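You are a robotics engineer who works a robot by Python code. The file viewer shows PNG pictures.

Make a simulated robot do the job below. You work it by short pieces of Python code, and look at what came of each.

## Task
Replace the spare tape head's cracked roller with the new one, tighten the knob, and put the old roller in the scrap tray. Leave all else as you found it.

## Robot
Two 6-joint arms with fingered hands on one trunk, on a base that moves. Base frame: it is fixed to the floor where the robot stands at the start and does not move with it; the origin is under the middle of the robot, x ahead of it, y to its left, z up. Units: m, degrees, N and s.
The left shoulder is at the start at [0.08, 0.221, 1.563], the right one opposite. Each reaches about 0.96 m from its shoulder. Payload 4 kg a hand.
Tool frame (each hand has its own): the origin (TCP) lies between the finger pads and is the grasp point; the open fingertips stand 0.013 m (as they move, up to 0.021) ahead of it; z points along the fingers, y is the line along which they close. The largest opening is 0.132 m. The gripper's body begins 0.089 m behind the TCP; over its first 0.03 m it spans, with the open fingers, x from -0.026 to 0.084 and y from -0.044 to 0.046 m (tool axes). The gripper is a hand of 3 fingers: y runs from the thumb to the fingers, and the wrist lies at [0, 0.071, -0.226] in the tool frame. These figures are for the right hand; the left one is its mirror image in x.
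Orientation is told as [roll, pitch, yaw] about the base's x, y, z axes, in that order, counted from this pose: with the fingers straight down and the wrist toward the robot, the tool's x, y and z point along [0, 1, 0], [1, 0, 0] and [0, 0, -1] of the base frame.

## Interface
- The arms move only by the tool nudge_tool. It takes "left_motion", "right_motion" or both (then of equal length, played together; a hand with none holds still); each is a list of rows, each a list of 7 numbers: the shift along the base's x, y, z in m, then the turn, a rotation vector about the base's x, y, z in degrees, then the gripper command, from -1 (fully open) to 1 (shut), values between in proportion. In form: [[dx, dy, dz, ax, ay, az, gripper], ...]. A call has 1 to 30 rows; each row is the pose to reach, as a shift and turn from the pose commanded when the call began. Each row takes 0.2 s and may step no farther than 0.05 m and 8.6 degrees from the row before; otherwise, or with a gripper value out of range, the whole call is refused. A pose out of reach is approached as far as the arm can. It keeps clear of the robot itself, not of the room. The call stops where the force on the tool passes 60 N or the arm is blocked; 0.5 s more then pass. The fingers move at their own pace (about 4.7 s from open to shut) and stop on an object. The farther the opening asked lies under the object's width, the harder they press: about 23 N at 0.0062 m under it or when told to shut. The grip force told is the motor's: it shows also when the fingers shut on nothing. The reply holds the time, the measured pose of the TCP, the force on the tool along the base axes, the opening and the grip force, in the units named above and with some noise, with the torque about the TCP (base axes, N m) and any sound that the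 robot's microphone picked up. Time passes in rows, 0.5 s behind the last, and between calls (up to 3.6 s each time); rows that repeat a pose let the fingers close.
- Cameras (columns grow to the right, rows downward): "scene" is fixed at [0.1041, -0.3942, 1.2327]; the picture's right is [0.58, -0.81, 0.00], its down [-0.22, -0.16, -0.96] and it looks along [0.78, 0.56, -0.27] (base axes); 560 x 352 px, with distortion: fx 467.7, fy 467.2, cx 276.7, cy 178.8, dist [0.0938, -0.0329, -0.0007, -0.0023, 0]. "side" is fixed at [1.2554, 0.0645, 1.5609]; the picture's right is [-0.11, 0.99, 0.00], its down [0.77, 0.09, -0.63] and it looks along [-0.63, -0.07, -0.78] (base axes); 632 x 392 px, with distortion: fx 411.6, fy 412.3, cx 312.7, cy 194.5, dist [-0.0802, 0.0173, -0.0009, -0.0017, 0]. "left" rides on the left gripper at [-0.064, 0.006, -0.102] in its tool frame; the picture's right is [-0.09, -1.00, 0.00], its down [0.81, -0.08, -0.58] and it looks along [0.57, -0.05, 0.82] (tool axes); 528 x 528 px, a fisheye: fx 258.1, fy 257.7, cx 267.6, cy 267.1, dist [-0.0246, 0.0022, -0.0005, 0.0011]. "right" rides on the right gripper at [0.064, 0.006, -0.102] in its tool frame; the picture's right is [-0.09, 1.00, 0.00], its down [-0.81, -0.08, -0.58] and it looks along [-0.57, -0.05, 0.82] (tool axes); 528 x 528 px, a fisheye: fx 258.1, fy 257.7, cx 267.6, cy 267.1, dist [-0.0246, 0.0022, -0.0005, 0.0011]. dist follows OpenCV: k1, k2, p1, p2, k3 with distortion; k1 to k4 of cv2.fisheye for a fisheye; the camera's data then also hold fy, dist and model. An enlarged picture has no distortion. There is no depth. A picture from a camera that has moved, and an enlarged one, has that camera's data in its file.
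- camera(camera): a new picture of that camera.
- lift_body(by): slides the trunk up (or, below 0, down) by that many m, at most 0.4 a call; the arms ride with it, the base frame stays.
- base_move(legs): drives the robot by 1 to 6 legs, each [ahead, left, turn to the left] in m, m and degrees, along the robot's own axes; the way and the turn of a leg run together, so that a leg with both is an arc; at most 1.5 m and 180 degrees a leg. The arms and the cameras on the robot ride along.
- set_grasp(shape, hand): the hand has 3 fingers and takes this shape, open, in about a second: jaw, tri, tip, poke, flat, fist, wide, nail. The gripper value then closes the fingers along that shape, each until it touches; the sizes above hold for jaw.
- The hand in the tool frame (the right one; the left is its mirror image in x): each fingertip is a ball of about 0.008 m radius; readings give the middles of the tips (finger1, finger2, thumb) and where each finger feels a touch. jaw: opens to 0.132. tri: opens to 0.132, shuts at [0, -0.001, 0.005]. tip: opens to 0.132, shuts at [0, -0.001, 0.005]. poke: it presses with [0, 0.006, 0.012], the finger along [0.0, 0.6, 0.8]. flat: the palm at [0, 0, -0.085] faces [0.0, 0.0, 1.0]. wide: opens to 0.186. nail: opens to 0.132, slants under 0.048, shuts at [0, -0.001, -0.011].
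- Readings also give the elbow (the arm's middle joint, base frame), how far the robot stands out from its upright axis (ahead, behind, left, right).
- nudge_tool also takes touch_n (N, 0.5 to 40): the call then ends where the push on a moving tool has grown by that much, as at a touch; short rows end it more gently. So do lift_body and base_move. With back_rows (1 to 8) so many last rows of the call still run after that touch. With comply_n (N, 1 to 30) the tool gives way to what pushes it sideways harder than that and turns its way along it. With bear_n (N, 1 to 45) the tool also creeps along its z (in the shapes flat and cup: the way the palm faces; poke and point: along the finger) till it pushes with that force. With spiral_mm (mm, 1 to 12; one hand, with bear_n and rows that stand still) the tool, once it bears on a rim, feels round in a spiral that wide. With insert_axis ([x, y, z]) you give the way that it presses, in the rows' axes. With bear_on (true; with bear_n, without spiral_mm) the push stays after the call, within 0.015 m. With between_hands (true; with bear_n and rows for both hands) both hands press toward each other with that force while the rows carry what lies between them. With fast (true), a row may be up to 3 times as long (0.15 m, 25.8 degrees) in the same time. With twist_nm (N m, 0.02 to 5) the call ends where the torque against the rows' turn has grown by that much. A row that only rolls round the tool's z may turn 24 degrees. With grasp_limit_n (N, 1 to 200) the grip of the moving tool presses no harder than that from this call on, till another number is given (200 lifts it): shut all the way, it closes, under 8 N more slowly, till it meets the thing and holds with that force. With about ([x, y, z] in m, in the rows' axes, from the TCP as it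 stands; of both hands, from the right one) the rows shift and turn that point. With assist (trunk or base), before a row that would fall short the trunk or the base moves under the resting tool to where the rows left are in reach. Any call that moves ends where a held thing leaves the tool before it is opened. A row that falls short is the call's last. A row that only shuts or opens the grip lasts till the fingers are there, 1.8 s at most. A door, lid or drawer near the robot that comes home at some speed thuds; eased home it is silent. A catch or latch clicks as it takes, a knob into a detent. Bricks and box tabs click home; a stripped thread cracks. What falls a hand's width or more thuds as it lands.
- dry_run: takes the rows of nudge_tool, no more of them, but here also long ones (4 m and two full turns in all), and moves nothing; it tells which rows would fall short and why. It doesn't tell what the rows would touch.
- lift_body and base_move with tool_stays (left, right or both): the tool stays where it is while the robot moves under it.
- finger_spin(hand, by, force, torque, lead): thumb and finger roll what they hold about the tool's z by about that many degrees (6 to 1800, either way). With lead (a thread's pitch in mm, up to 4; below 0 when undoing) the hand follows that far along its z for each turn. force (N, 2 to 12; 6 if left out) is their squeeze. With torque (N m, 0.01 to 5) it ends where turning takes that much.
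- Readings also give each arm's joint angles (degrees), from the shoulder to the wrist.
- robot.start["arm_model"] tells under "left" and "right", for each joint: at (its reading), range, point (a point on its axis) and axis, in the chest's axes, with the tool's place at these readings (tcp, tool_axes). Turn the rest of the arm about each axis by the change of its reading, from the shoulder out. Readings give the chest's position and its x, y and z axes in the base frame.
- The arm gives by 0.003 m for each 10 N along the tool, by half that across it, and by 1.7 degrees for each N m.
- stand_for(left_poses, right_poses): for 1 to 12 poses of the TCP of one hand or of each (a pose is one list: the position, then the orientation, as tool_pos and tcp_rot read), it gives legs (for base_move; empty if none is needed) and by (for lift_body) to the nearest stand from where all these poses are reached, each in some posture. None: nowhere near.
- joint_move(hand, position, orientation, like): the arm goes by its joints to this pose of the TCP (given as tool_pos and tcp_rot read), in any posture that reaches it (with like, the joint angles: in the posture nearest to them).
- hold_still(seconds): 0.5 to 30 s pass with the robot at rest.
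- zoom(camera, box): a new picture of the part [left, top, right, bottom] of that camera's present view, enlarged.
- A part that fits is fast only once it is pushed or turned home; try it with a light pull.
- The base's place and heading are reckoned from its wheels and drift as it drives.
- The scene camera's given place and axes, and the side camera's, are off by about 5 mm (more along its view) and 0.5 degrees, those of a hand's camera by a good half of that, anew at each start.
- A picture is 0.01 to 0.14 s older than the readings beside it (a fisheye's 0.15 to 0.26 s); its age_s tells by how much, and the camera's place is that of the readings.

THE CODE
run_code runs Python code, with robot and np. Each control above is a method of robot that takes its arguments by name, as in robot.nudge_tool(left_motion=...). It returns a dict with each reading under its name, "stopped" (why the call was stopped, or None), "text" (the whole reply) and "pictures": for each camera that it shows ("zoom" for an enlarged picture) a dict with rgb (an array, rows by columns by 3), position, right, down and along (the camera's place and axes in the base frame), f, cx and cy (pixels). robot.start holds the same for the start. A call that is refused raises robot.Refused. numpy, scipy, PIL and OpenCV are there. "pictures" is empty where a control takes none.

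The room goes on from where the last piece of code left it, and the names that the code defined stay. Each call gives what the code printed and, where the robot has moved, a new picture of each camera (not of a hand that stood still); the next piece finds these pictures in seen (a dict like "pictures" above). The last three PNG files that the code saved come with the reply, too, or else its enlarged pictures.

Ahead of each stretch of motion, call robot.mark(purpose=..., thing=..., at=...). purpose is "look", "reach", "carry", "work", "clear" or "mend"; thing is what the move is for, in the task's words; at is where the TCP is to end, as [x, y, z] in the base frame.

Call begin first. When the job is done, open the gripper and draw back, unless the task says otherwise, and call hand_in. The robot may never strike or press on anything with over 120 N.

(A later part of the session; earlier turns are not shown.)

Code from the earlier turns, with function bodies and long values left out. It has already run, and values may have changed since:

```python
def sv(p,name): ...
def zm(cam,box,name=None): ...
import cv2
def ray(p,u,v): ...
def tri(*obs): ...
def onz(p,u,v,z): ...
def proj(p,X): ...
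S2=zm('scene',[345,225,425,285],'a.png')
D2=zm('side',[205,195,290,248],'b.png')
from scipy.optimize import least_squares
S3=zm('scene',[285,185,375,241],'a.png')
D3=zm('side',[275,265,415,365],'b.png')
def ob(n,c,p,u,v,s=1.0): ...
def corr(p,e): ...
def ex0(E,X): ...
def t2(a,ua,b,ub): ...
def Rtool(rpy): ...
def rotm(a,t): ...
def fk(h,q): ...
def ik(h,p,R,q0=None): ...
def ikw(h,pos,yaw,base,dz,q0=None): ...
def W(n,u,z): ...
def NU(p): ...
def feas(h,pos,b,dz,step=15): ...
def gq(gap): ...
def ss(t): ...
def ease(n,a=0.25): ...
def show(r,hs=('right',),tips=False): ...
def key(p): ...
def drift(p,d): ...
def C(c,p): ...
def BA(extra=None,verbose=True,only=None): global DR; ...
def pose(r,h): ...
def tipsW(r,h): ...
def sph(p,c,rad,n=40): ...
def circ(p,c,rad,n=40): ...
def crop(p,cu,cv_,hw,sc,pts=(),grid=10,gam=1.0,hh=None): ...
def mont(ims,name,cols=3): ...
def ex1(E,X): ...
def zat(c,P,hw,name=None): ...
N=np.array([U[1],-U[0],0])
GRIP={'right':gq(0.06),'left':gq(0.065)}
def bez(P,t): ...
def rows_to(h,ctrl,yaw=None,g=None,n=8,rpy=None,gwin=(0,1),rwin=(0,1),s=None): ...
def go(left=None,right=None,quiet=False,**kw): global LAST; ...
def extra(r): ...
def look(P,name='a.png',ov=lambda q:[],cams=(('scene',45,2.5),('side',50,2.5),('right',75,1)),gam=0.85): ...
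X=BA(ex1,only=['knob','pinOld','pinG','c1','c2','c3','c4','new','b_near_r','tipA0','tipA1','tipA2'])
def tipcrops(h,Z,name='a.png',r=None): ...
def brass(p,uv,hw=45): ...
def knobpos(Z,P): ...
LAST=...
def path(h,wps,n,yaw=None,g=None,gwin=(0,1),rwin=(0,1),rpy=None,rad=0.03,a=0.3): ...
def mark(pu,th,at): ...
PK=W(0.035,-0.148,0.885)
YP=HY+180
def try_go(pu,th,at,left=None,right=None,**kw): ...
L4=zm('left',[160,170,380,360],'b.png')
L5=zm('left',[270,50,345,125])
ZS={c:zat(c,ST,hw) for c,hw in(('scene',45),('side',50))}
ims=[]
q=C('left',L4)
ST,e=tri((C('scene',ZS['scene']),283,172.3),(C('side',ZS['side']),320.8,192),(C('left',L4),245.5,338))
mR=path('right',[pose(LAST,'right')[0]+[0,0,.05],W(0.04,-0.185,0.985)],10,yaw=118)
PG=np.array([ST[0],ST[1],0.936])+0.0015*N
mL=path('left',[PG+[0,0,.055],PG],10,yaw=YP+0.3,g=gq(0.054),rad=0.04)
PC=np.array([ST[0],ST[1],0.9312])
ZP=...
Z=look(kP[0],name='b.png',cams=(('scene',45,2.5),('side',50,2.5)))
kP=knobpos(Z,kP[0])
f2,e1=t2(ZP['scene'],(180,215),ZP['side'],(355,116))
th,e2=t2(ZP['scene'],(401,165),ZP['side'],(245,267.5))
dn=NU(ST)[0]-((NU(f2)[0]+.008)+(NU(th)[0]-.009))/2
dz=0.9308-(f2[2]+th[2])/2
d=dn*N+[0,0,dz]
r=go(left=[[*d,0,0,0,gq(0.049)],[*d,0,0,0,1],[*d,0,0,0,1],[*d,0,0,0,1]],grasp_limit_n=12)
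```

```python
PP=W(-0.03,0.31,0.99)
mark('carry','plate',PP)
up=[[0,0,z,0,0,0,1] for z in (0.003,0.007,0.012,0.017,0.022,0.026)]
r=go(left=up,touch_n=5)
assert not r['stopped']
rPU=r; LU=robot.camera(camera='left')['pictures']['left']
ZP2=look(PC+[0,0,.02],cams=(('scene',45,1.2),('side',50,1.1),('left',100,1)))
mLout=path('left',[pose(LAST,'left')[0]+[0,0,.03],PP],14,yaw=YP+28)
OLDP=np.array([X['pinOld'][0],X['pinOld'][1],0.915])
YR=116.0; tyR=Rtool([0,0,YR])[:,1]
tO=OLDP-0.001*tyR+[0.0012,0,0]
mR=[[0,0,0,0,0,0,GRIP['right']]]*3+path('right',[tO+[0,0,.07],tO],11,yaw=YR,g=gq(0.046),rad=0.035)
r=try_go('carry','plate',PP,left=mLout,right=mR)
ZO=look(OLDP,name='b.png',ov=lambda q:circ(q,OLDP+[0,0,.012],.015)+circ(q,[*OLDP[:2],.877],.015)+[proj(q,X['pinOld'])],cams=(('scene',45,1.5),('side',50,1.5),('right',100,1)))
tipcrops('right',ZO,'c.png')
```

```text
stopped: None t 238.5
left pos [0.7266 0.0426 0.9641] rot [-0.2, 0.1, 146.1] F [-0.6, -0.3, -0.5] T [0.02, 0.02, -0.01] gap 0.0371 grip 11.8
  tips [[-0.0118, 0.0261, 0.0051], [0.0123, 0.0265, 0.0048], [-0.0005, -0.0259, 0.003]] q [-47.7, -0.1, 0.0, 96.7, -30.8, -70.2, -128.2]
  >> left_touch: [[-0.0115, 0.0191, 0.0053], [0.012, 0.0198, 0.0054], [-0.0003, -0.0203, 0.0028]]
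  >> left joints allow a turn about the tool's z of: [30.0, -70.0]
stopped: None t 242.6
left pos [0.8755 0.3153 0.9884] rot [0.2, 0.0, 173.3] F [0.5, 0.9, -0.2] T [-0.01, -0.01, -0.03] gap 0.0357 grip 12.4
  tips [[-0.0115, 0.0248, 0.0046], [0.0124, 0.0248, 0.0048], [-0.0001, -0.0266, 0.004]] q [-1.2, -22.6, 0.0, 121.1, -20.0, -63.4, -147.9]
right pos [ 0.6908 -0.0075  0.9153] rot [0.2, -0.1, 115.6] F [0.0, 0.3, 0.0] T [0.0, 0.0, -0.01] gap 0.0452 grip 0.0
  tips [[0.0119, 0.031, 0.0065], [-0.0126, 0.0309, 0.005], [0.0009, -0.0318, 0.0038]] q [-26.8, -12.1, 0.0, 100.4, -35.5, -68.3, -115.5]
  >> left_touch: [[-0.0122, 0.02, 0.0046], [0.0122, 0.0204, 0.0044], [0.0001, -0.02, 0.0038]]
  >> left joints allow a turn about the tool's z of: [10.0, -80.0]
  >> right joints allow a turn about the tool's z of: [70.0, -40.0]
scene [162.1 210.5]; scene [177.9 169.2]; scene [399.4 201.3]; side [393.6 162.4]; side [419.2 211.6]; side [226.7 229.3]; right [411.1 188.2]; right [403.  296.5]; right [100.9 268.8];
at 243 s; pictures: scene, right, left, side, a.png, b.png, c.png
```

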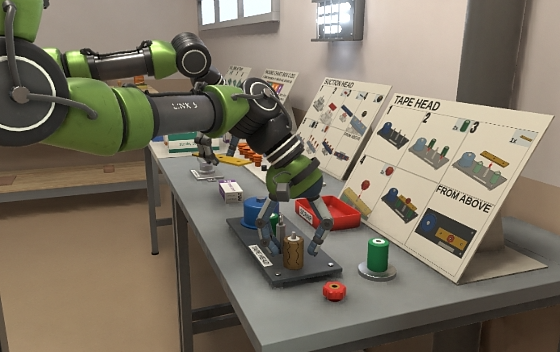

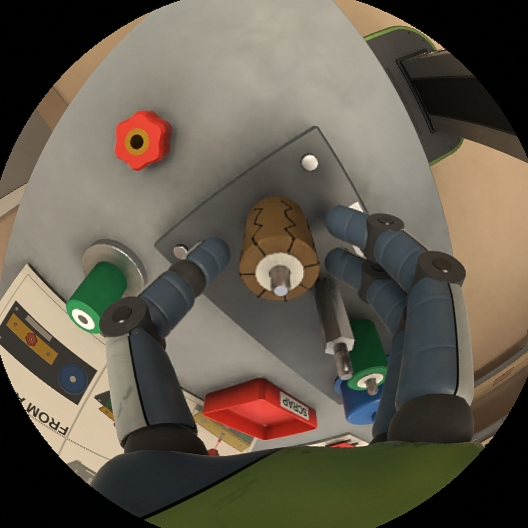

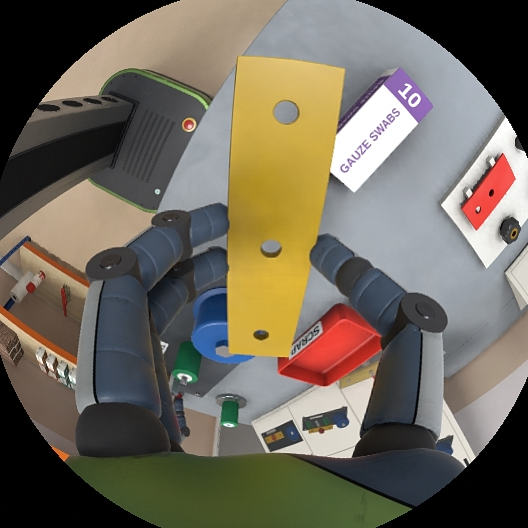

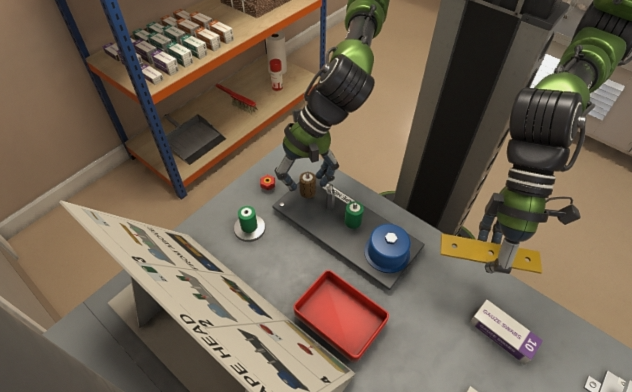

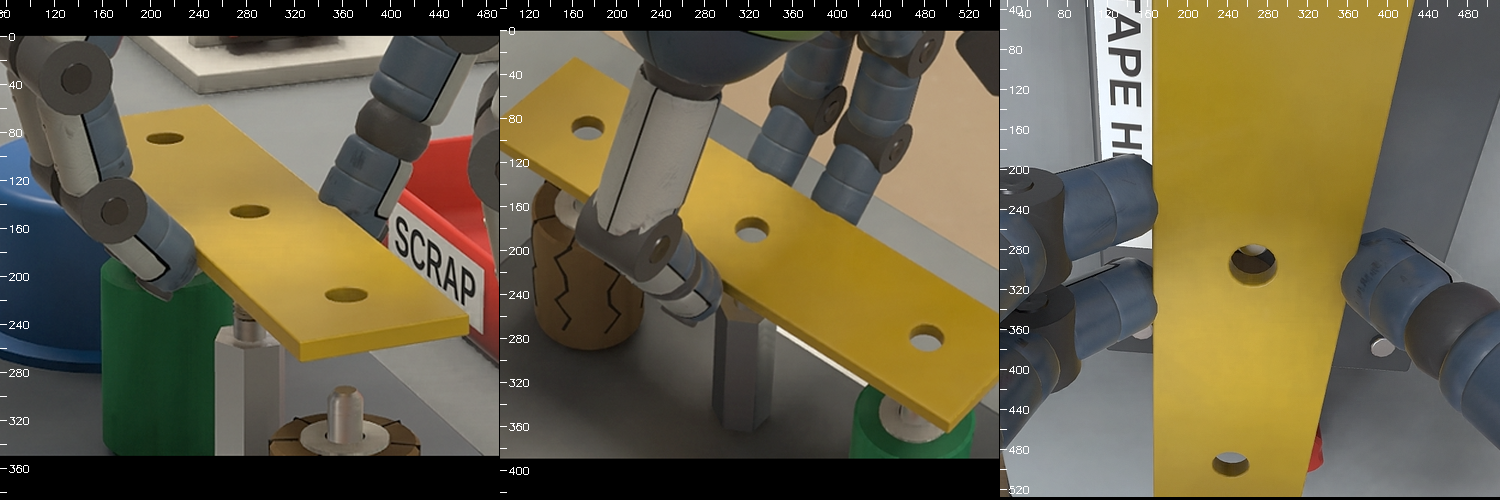

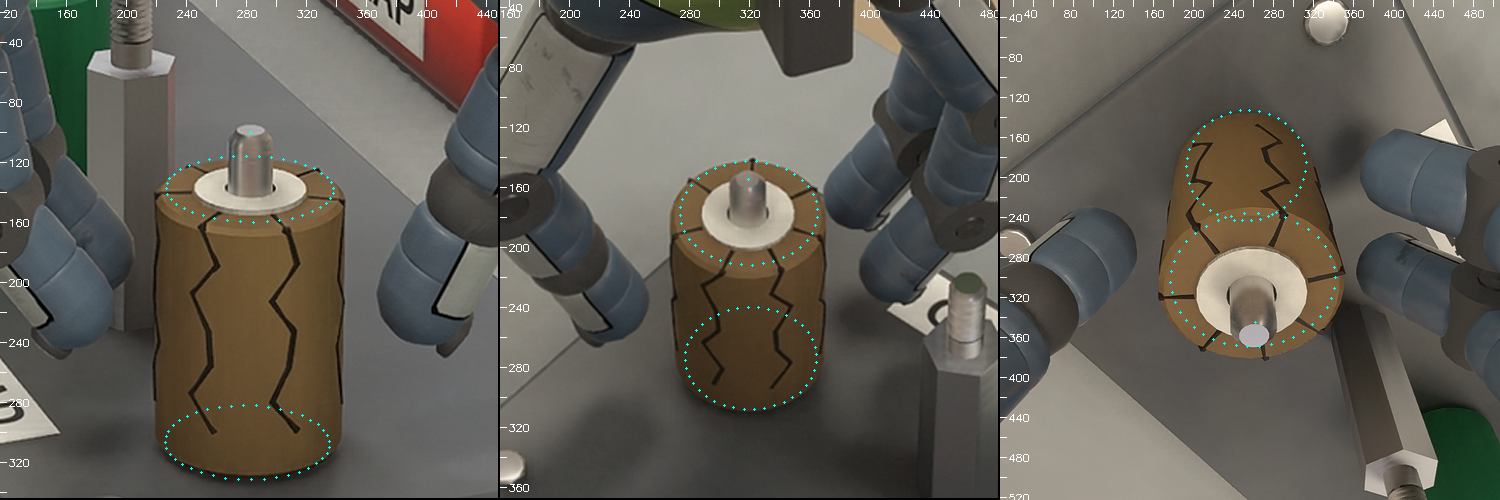

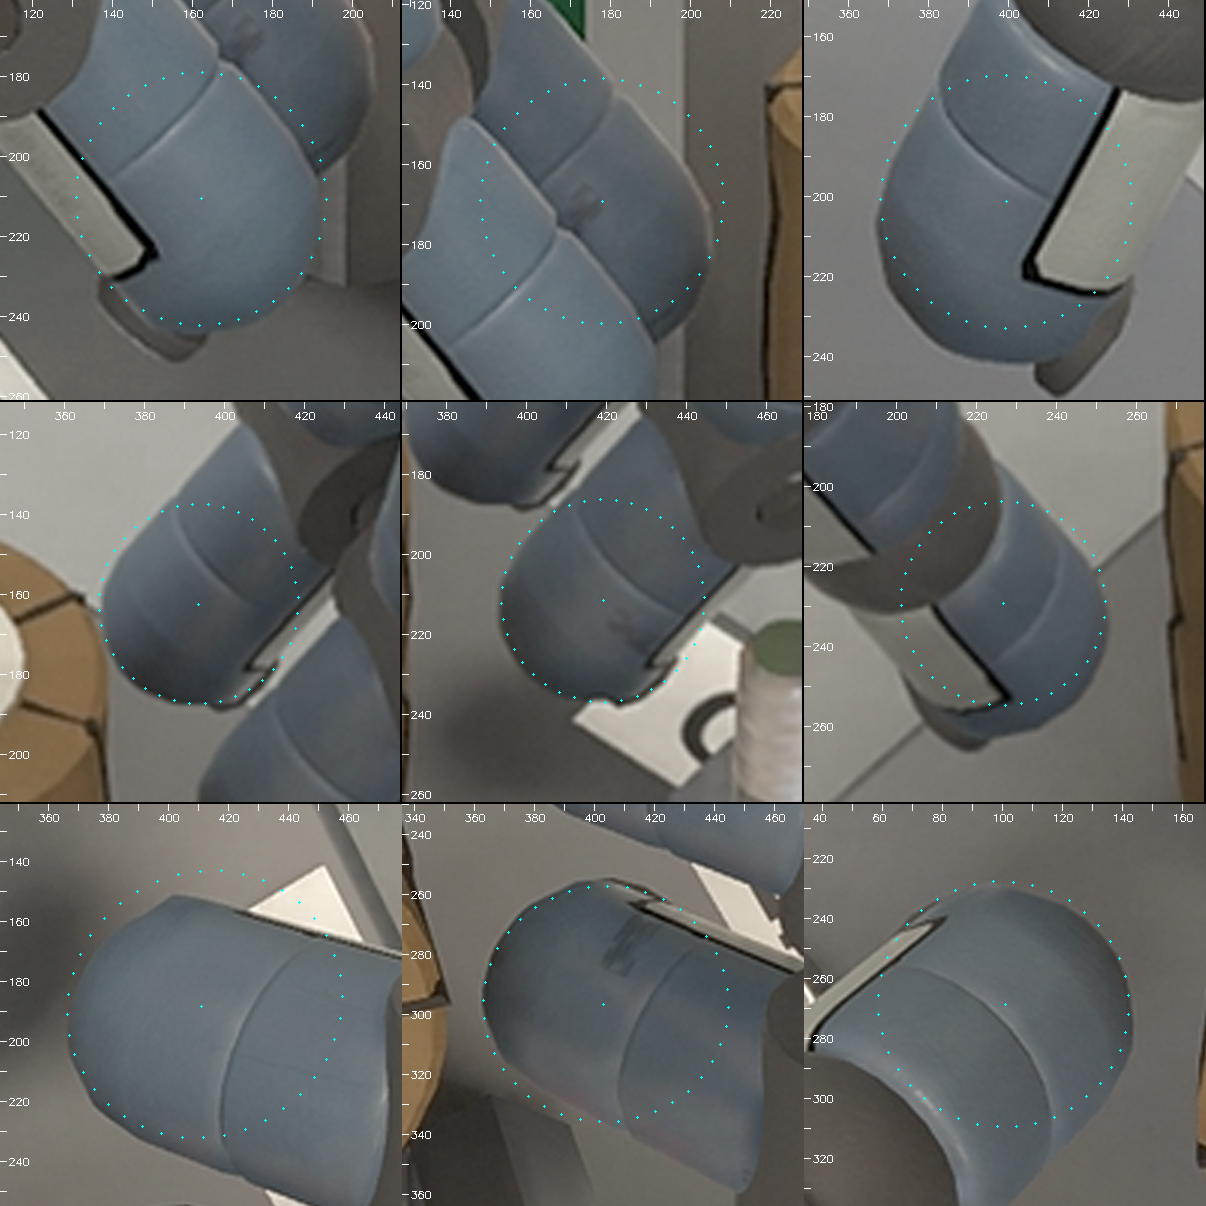

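```python
tb=[]
for a,b,c_ in [((161.5,211.5),(393.8,162),(411,191)),((175.5,176.5),(419,211.5),(402.5,295)),((399,209.5),(225,235),(101.5,271))]:
    t,e=tri((C('scene',ZO['scene']),*a),(C('side',ZO['side']),*b)); tb.append(t); print(t,e)
PIN,e=t2(ZO['scene'],(282,99),ZO['side'],(320.5,154)); print('pin',PIN,e,X['pinOld'])
mid=(tb[0]+tb[1])/4+tb[2]/2; Rk=Rtool([0,0,YR]); dk=Rk.T@(PIN-mid); print('pin from tips mid, tool axes',dk)
d=Rk@np.array([dk[0],dk[1]-0.0014,0]); print('shift',d); assert np.linalg.norm(d)<.003
mark('reach','cracked roller',tO)
r=go(right=[[*d,0,0,0,gq(0.041)],[*d,0,0,0,1],[*d,0,0,0,1],[*d,0,0,0,1]],grasp_limit_n=12)
rOG=r
ZO1=look(OLDP,name='a.png',cams=(('scene',45,1.5),('side',50,1.5),('right',100,1))); ROG=zm('right',[220,185,340,315])
if r['right_grip_force']>8 and np.linalg.norm(r['right_mean force'])<3:
    mark('work','cracked roller (pull off its pin)',tO+[0,0,.07])
    r=go(right=[[0,0,0.07*t,0,0,0,1] for t in ease(10,0.2)],touch_n=5)
    rOU=r
    ZO2=look(PIN+[0,0,.015],name='b.png',cams=(('scene',45,1.5),('side',50,1.5),('right',100,1))); ROU=zm('right',[220,185,340,315])
```

```text
[0.6663 0.0153 0.9087] [0.03, 0.03]
[0.6874 0.0257 0.9087] [0.02, 0.02]
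[ 0.7039 -0.0368  0.9089] [0.39, 0.39]
pin [ 0.6913 -0.0066  0.9381] [0.06, 0.06] [ 0.6913 -0.0069  0.9378]
pin from tips mid, tool axes [-0.0015  0.001  -0.0292]
shift [0.0015 0.0003 0.    ]
stopped: None t 245.0
right pos [ 0.6923 -0.0072  0.9142] rot [0.2, -0.1, 115.6] F [1.2, -0.5, 0.1] T [0.01, -0.01, 0.03] gap 0.0257 grip 10.2
  tips [[0.0124, 0.0188, 0.0046], [-0.0123, 0.019, 0.0055], [-0.0005, -0.0235, 0.0042]] q [-27.0, -11.9, 0.0, 100.2, -35.6, -68.4, -115.4]
  >> left_mean force: [-0.24, 0.17, -0.64]
  >> left_touch: [[-0.0125, 0.0193, 0.005], [0.0118, 0.0206, 0.0051], [0.0004, -0.0193, 0.0041]]
  >> right_mean force: [0.37, -0.41, 0.84]
  >> right_touch: [[0.0094, 0.0136, 0.0058], [-0.0078, 0.0152, 0.0044], [-0.001, -0.0153, 0.0039]]
  >> right joints allow a turn about the tool's z of: [70.0, -40.0]
stopped: None t 248.4
right pos [ 0.6943 -0.007   0.983 ] rot [0.2, -0.1, 115.6] F [-0.4, -0.7, -0.8] T [0.01, 0.03, 0.01] gap 0.0256 grip 12.4
  tips [[0.0124, 0.0188, 0.0046], [-0.0123, 0.019, 0.0055], [0.0005, -0.0221, 0.0037]] q [-27.1, -12.2, 0.0, 112.0, -33.6, -77.9, -122.1]
  >> left_touch: [[-0.0119, 0.0199, 0.0049], [0.0119, 0.02, 0.0047], [-0.0004, -0.0198, 0.0035]]
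  >> right_touch: [[0.009, 0.0145, 0.0049], [-0.0077, 0.015, 0.0053], [-0.002, -0.0165, 0.0042]]
  >> right joints allow a turn about the tool's z of: [60.0, -40.0]
at 248 s; pictures: scene, right, side, a.png, b.png
```

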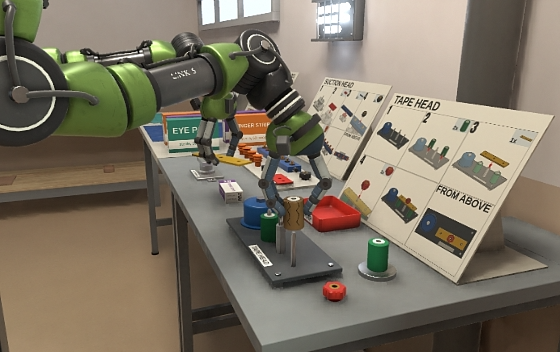

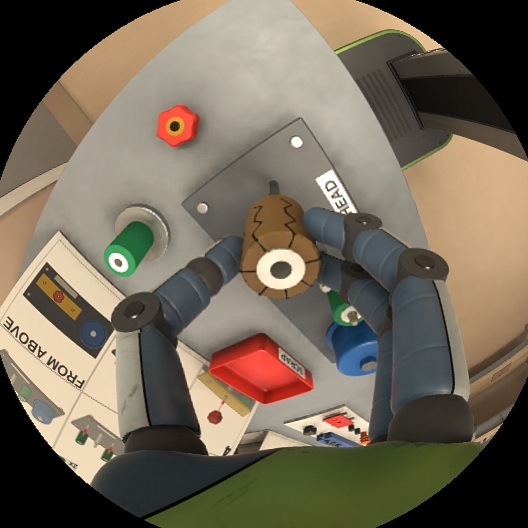

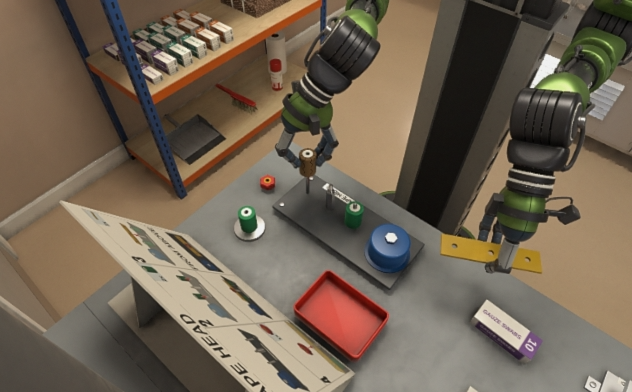

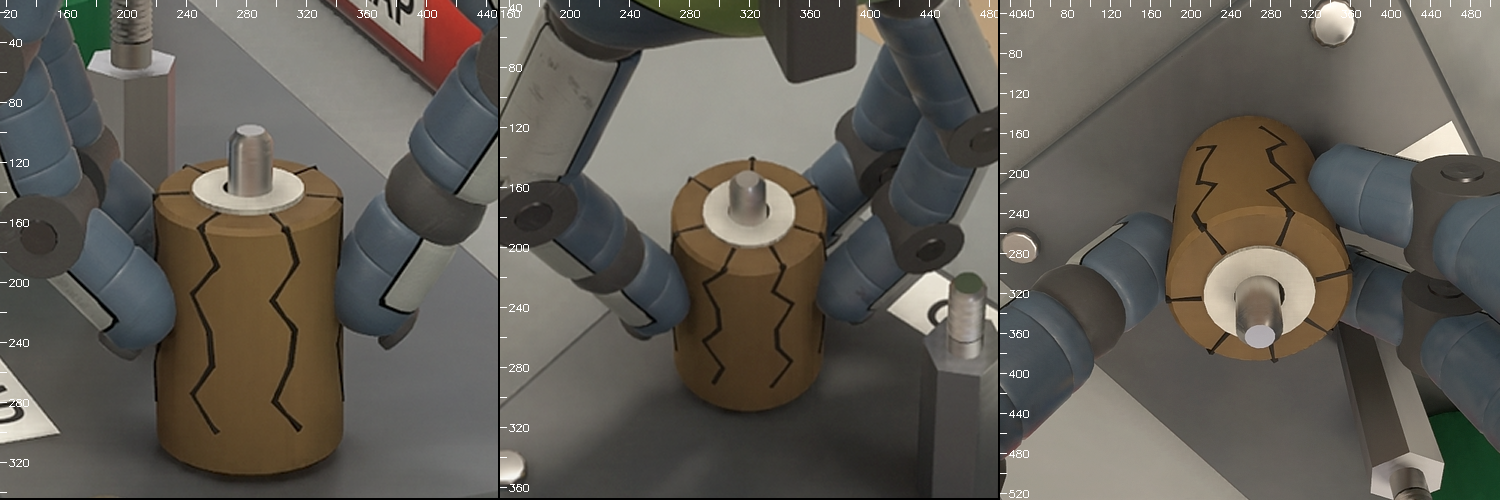

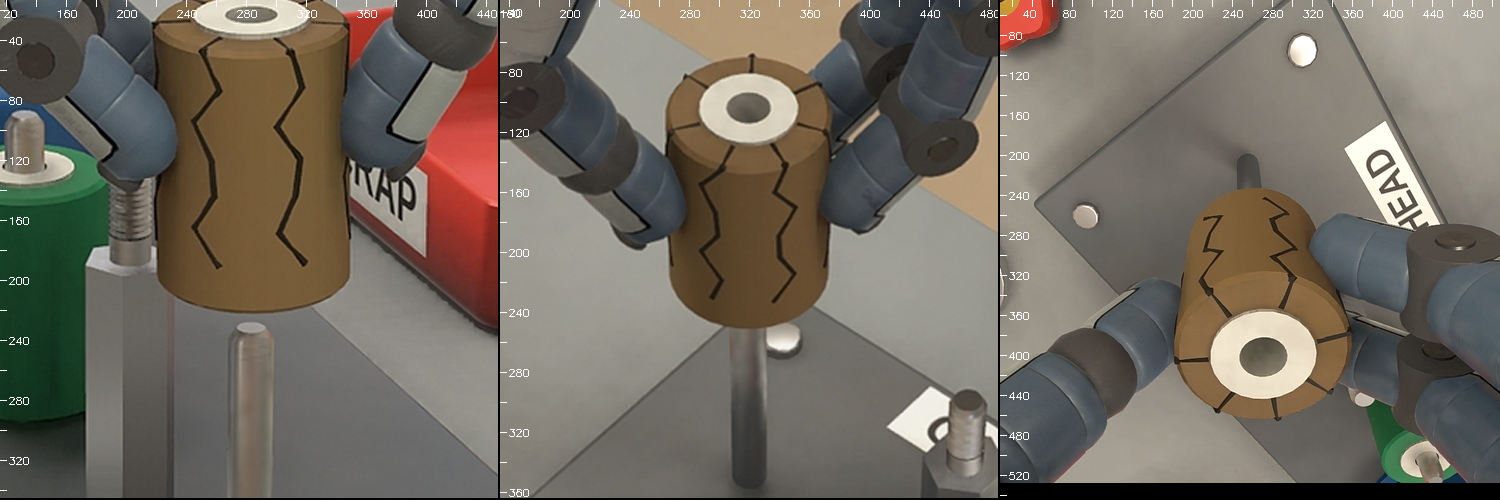

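```python
tc=[t2(S3,a,D3,b)[0] for a,b in [((219,212),(247,21)),((469,176),(121,159)),((290,67),(354,354)),((67,94),(479,191))]]
print([NU(t) for t in tc]); TC=NU(np.mean(tc,axis=0)); print(TC)
PT=W(TC[0]-0.003,TC[1]-0.012,0.911)
mR=path('right',[W(0.05,-0.02,0.995),[PT[0],PT[1],0.985],PT],16,rad=[0.05,0.06])
r=try_go('carry','cracked roller to the scrap tray',PT-[0,0,.011],right=mR)
if not r['stopped']:
    r=go(right=[[0,0,-0.002*i,0,0,0,1] for i in range(1,9)],touch_n=2)
ZT=look(PT-[0,0,.02],cams=(('scene',45,1),('side',55,1),('right',130,1)))
```

```text
[array([0.1245, 0.0946, 0.8898]), array([0.2175, 0.0945, 0.8908]), array([0.2175, 0.2269, 0.8895]), array([0.1246, 0.2274, 0.8895])]
[0.171  0.1608 0.8899]
stopped: None t 253.0
right pos [0.9477 0.071  0.9107] rot [0.3, 0.0, 115.6] F [-0.5, -0.1, -0.5] T [0.01, -0.03, -0.02] gap 0.0257 grip 12.0
  tips [[0.0124, 0.0188, 0.0046], [-0.0123, 0.019, 0.0055], [0.0005, -0.0221, 0.0037]] q [-38.4, 32.8, 0.0, 41.3, -41.7, -64.3, -96.0]
  >> left_touch: [[-0.0116, 0.0202, 0.0056], [0.0117, 0.0192, 0.0049], [0.0001, -0.0209, 0.0023]]
  >> right_touch: [[0.0091, 0.013, 0.0049], [-0.0086, 0.0144, 0.0046], [-0.0005, -0.0159, 0.0041]]
  >> right joints allow a turn about the tool's z of: [20.0, -50.0]
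stopped: stopped in row 8 (right hand): the force on the tool changed by as much as was asked; the commanded pose now lies on the row's line, as far along as the tool got t 255.3
right pos [0.948  0.0709 0.9   ] rot [0.3, -0.1, 115.7] F [-0.8, -1.1, 1.0] T [0.03, 0.03, 0.01] gap 0.0264 grip 11.9
  tips [[0.0124, 0.0188, 0.0046], [-0.0123, 0.019, 0.0055], [0.0005, -0.0221, 0.0037]] q [-38.4, 34.2, 0.0, 36.7, -42.8, -62.0, -93.7]
  >> left_touch: [[-0.0106, 0.0199, 0.0045], [0.0123, 0.0205, 0.0052], [0.0006, -0.02, 0.0033]]
  >> right_touch: [[0.0093, 0.0142, 0.0048], [-0.008, 0.0146, 0.0055], [-0.001, -0.0149, 0.0039]]
  >> right joints allow a turn about the tool's z of: [10.0, -50.0]
  >> stopped in row 8 (right hand): the force on the tool changed by as much as was asked; the commanded pose now lies on the row's line, as far along as the tool got
at 255 s; pictures: scene, right, side, a.png
```

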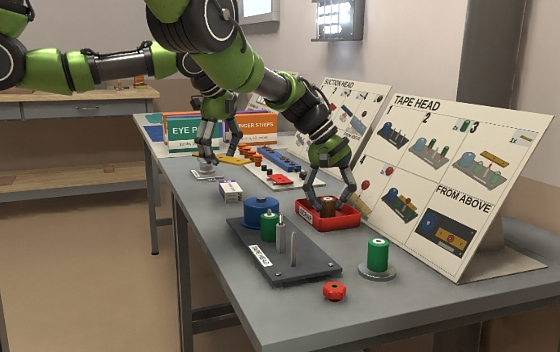

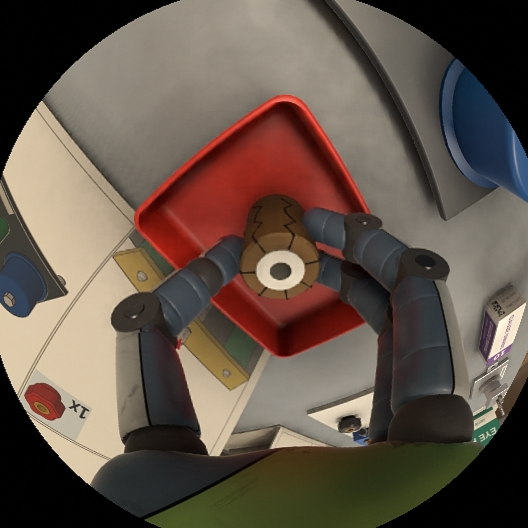

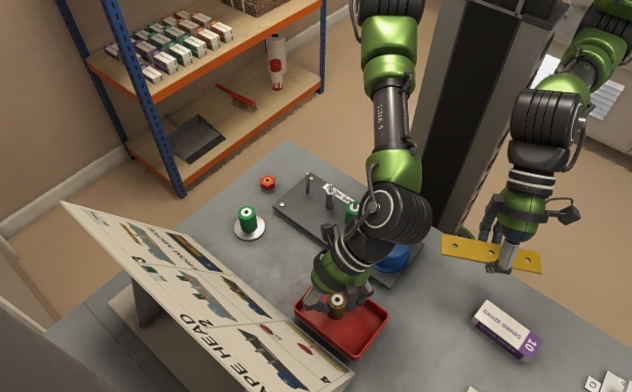

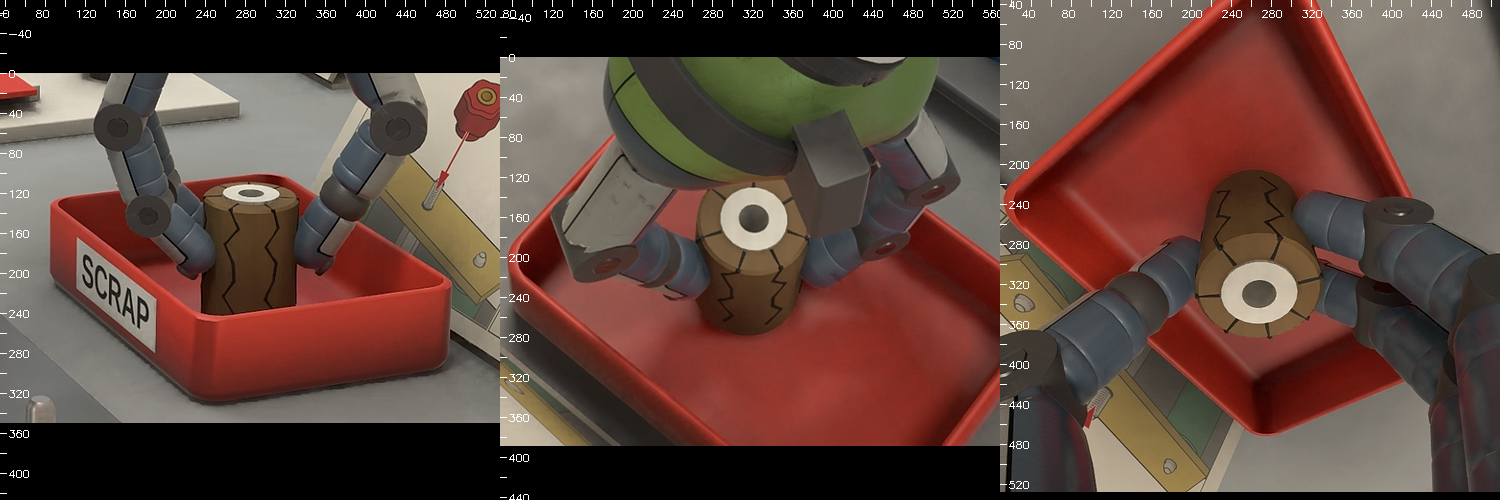

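```python
NEW,e=t2(S2,(244,95),D2,(309,124)); print(NEW,e)
tN=np.array([NEW[0]+0.002,NEW[1]-0.0005,0.905])
mark('clear','cracked roller',pose(LAST,'right')[0]+[0,0,.06])
r=go(right=[[0,0,0,0,0,0,gq(0.046)]],quiet=True); show(r); extra(r)
mR=path('right',[pose(LAST,'right')[0]+[0,0,.065],tN+[0,0,.065],tN],17,rad=0.035,yaw=YR)
r=try_go('reach','new roller',tN,right=mR)
NP_=np.array([NEW[0],NEW[1],0.905])
ZN=look(NP_,name='a.png',ov=lambda q:circ(q,NEW,.016),cams=(('scene',45,1.5),('side',50,1.5),('right',100,1)))
tipcrops('right',{k:ZN[k] for k in('scene','side')},'b.png')
```

```text
[ 0.7843 -0.1173  0.917 ] [0.15, 0.15]
stopped: None t 256.5
right pos [0.9477 0.0705 0.8999] rot [0.3, 0.0, 115.7] F [-0.1, -0.4, 0.0] T [-0.02, 0.02, 0.02] gap 0.0458 grip 0.0
  >> left_mean force: [-0.05, -0.08, -0.67]
  >> left_touch: [[-0.0114, 0.0206, 0.0047], [0.0121, 0.02, 0.0049], [-0.0002, -0.0195, 0.0028]]
  >> right_mean force: [-0.23, 0.05, 0.55]
  >> right joints allow a turn about the tool's z of: [10.0, -50.0]
stopped: None t 260.3
right pos [ 0.7857 -0.1171  0.9056] rot [0.1, -0.2, 115.7] F [0.9, -0.2, 0.0] T [-0.01, -0.01, 0.0] gap 0.0459 grip 0.0
  tips [[0.0116, 0.0311, 0.0053], [-0.0125, 0.0312, 0.0051], [-0.001, -0.0323, 0.0039]] q [-13.3, 6.2, 0.0, 79.7, -31.1, -58.7, -126.7]
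  >> left_touch: [[-0.0115, 0.0198, 0.0051], [0.0118, 0.021, 0.0058], [-0.0007, -0.0201, 0.0031]]
  >> right joints allow a turn about the tool's z of: [310.0, -30.0]
scene [166.5 202.4]; scene [166.1 165.7]; scene [404.2 195.4]; side [404.6 155. ]; side [425.3 212. ]; side [219.1 238.4];
at 260 s; pictures: scene, right, side, a.png, b.png
```

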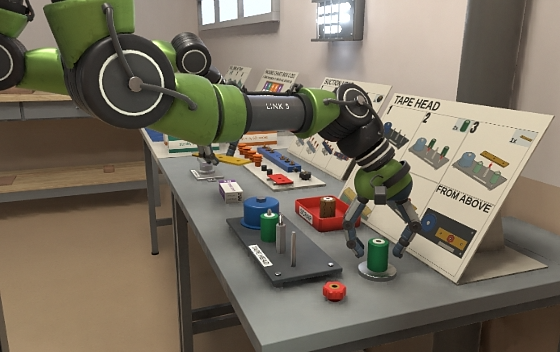

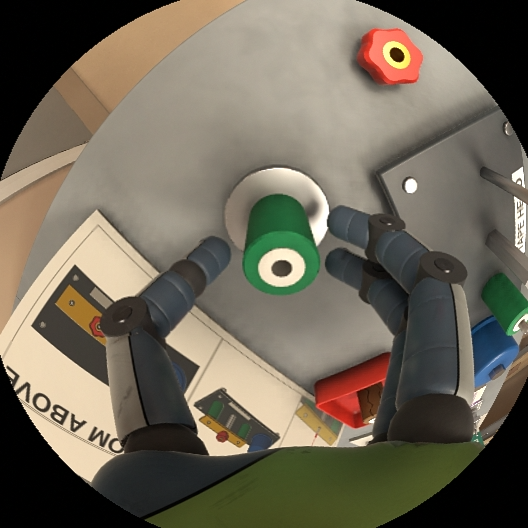

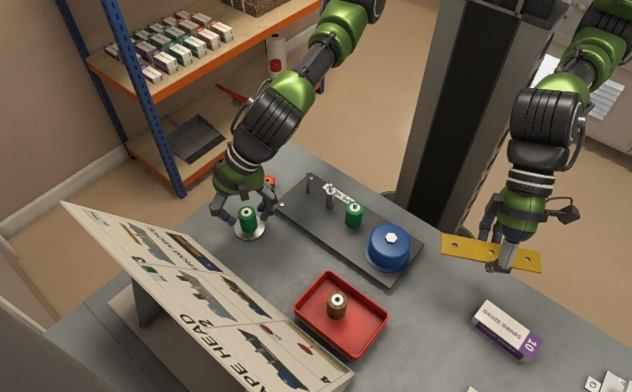

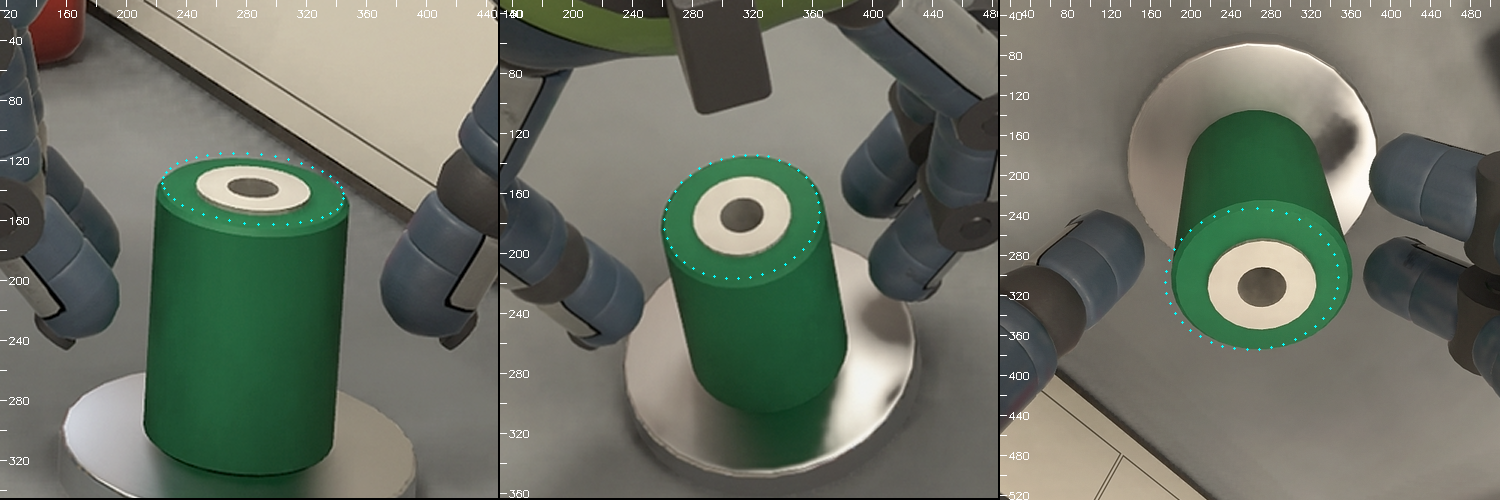

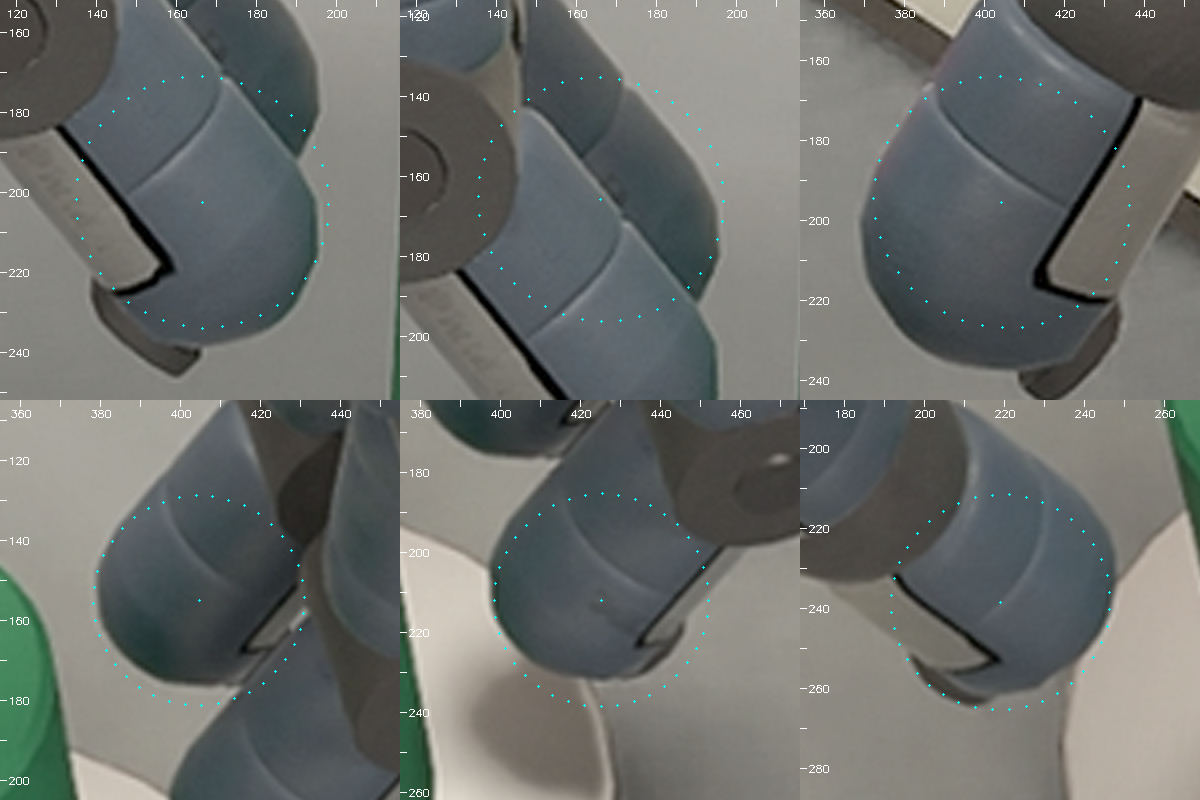

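```python
d=np.array([0.0003,0.0005,0])
r=go(right=[[*d,0,0,0,gq(0.041)],[*d,0,0,0,1],[*d,0,0,0,1],[*d,0,0,0,1]],grasp_limit_n=12)
assert r['right_grip_force']>8
tI=np.array([0.6930,-0.0071,0.983])
mark('carry','new roller',[tI[0],tI[1],0.914])
r=go(right=[[0,0,z,0,0,0,1] for z in (0.004,0.011,0.02,0.03,0.04)],touch_n=5)
assert not r['stopped']
p=pose(LAST,'right')[0]
mR=path('right',[[p[0],p[1],1.003],[tI[0],tI[1],1.003],tI],13,rad=[0.045,0.02])
r=try_go('carry','new roller',[tI[0],tI[1],0.914],right=mR)
def hub(p,uv):
    im=np.asarray(p['rgb']).astype(float)
    gr=(im[...,1]>1.3*im[...,0])&(im[...,1]>1.1*im[...,2])
    n,lab,st,cen=cv2.connectedComponentsWithStats((~gr).astype(np.uint8),connectivity=4)
    best=min([i for i in range(1,n) if 300<st[i,4]<40000],key=lambda i:np.linalg.norm(cen[i]-uv))
    cs,_=cv2.findContours((lab==best).astype(np.uint8),cv2.RETR_EXTERNAL,cv2.CHAIN_APPROX_NONE)
    return cv2.fitEllipse(max(cs,key=len))
ZI=look(PIN+[0,0,.025],name='a.png',ov=lambda q:circ(q,PIN+[0,0,.0575],.0165)+circ(q,PIN+[0,0,.008],.0165)+[proj(q,PIN),proj(q,PIN+[0,0,.0575])],cams=(('scene',45,1.8),('side',50,1.8),('right',100,1))); RNU=zm('right',[220,185,340,315])
mont([ROU['rgb'],RNU['rgb'],(ROU['rgb']//2+RNU['rgb']//2)],'b.png')
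```

```text
stopped: None t 262.7
right pos [ 0.7848 -0.1181  0.9043] rot [0.1, -0.2, 115.7] F [0.7, -1.1, 0.4] T [0.02, -0.02, -0.03] gap 0.026 grip 11.9
  tips [[0.0117, 0.0218, 0.0042], [-0.0128, 0.0213, 0.0053], [0.0003, -0.0203, 0.0031]] q [-13.3, 6.2, 0.0, 79.5, -31.1, -58.6, -126.6]
  >> left_mean force: [0.11, 0.03, -1.01]
  >> left_touch: [[-0.0107, 0.0207, 0.0048], [0.0127, 0.0198, 0.0044], [-0.0005, -0.0207, 0.0024]]
  >> right_mean force: [0.11, -0.63, 0.17]
  >> right_touch: [[0.007, 0.0172, 0.0046], [-0.0088, 0.0155, 0.005], [0.0013, -0.0145, 0.0043]]
  >> right joints allow a turn about the tool's z of: [310.0, -30.0]
stopped: None t 264.9
right pos [ 0.7875 -0.1174  0.9447] rot [0.1, -0.2, 116.2] F [0.4, 0.6, 0.0] T [0.0, -0.02, -0.01] gap 0.026 grip 12.3
  tips [[0.0117, 0.0218, 0.0042], [-0.0128, 0.0213, 0.0053], [0.0, -0.0212, 0.004]] q [-13.4, 5.6, 0.0, 87.0, -29.1, -64.3, -130.9]
  >> left_touch: [[-0.0109, 0.0195, 0.0043], [0.0127, 0.0196, 0.005], [0.0, -0.0204, 0.0032]]
  >> right_touch: [[0.0074, 0.0171, 0.0041], [-0.0096, 0.015, 0.0048], [0.0016, -0.0153, 0.0036]]
  >> right joints allow a turn about the tool's z of: [90.0, -30.0]
stopped: None t 267.9
right pos [ 0.6919 -0.0077  0.983 ] rot [0.1, -0.2, 116.2] F [0.3, 0.3, 0.5] T [0.04, 0.0, 0.03] gap 0.0257 grip 11.6
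  tips [[0.0124, 0.0202, 0.0048], [-0.0118, 0.0208, 0.0055], [0.0, -0.0212, 0.004]] q [-26.8, -12.6, 0.0, 112.4, -33.2, -77.4, -122.8]
  >> left_touch: [[-0.0106, 0.0196, 0.0045], [0.0124, 0.0199, 0.0046], [0.0, -0.0204, 0.0028]]
  >> right_touch: [[0.0076, 0.0156, 0.0055], [-0.0087, 0.0146, 0.0053], [0.001, -0.0153, 0.0034]]
  >> right joints allow a turn about the tool's z of: [60.0, -40.0]
at 268 s; pictures: scene, right, side, a.png, b.png
```

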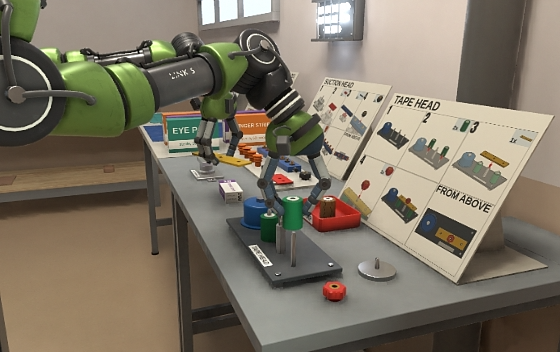

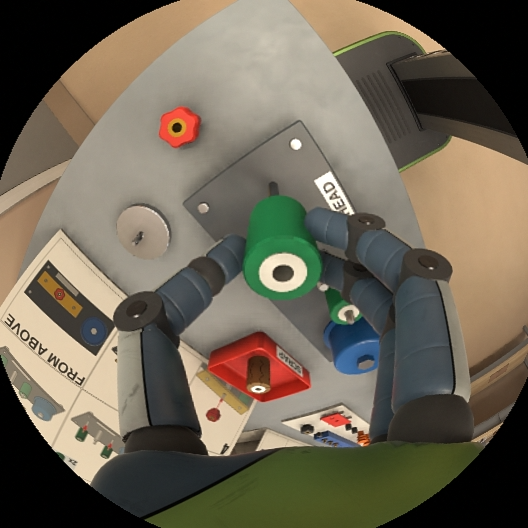

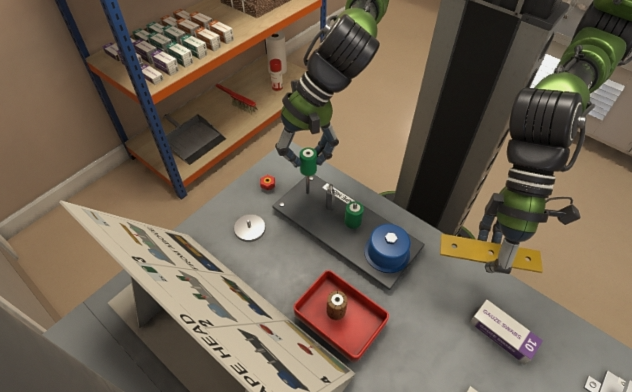

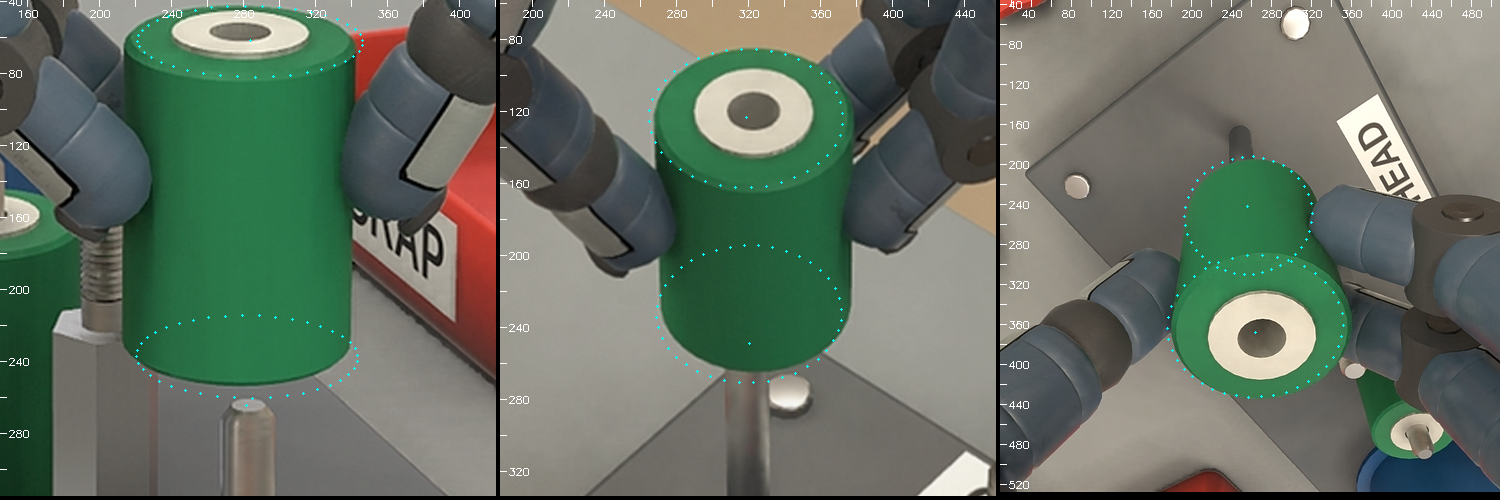

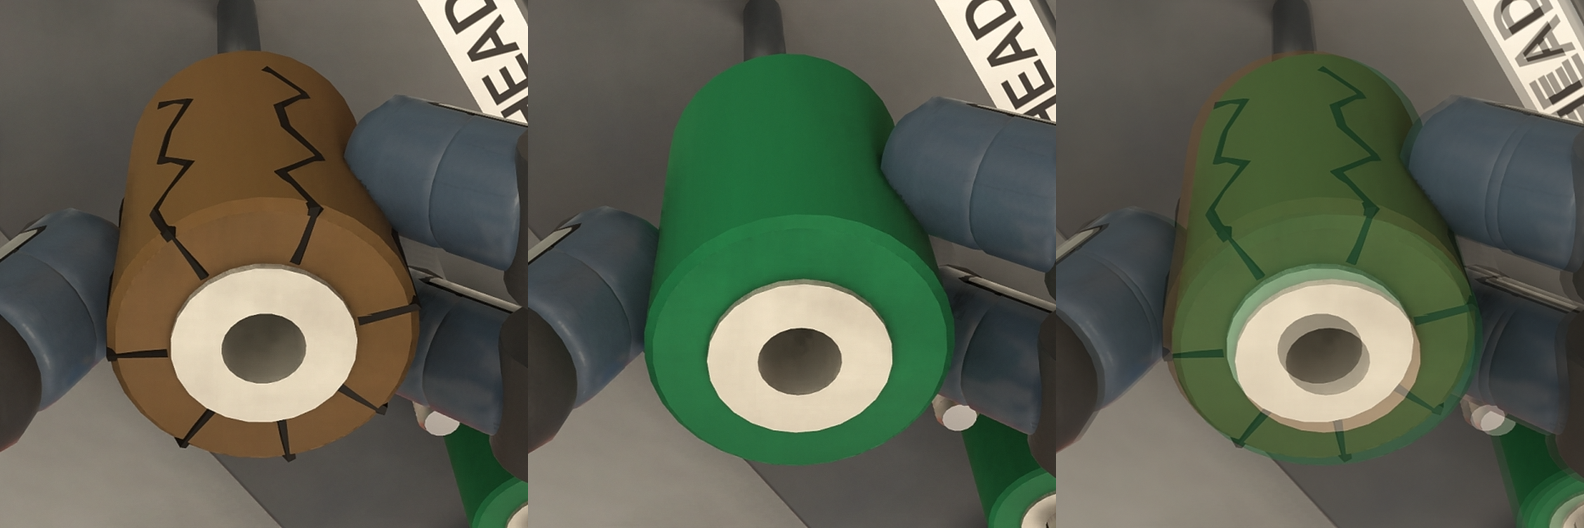

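```python
top,e=t2(ZI['scene'],(277.7,56),ZI['side'],(322.5,119.5)); print(top-PIN,e)
zb=top[2]-0.049
f=lambda xy:[proj(C('scene',ZI['scene']),[*xy,zb])[0]-275.8,proj(C('side',ZI['side']),[*xy,zb])[0]-324.0]
bot=least_squares(f,PIN[:2]).x; print(bot-PIN[:2])
d=np.r_[PIN[:2]-(0.7*top[:2]+0.3*bot),0]; print(d); assert np.linalg.norm(d)<.003
rows=[[d[0]*.6,d[1]*.6,-0.002,0,0,0,1],[d[0],d[1],-0.004,0,0,0,1]]+[[d[0],d[1],-z,0,0,0,1] for z in np.r_[0.006,0.008,0.010,0.012,0.015,np.arange(0.02,0.066,0.005),0.068,0.070,0.072,0.074,0.076]]
r=go(right=rows,touch_n=4)
ZI2=look(OLDP,name='a.png',ov=lambda q:circ(q,OLDP+[0,0,.012],.015)+circ(q,[*OLDP[:2],.877],.015)+[proj(q,X['pinOld'])],cams=(('scene',45,1.5),('side',50,1.5),('right',100,1)))
```

```text
[-0.0005  0.0014  0.0588] [0.22, 0.22]
[-0.0014  0.0011]
[ 0.0008 -0.0013  0.    ]
stopped: stopped in row 17 (right hand): the force on the tool changed by as much as was asked; the commanded pose now lies on the row's line, as far along as the tool got t 271.8
right pos [ 0.6928 -0.0084  0.9305] rot [0.2, -0.2, 116.2] F [0.0, -2.1, -1.4] T [-0.03, 0.0, 0.03] gap 0.025 grip 12.2
  tips [[0.0124, 0.0202, 0.0048], [-0.0118, 0.0208, 0.0055], [0.0, -0.0212, 0.004]] q [-26.7, -12.3, 0.0, 103.3, -34.6, -70.1, -117.8]
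  >> left_touch: [[-0.0125, 0.0204, 0.0052], [0.012, 0.0198, 0.005], [-0.0002, -0.0196, 0.0025]]
  >> right_touch: [[0.0071, 0.016, 0.0056], [-0.009, 0.0143, 0.0047], [0.0014, -0.0155, 0.0037]]
  >> right joints allow a turn about the tool's z of: [70.0, -40.0]
  >> stopped in row 17 (right hand): the force on the tool changed by as much as was asked; the commanded pose now lies on the row's line, as far along as the tool got
at 272 s; pictures: scene, right, side, a.png
```

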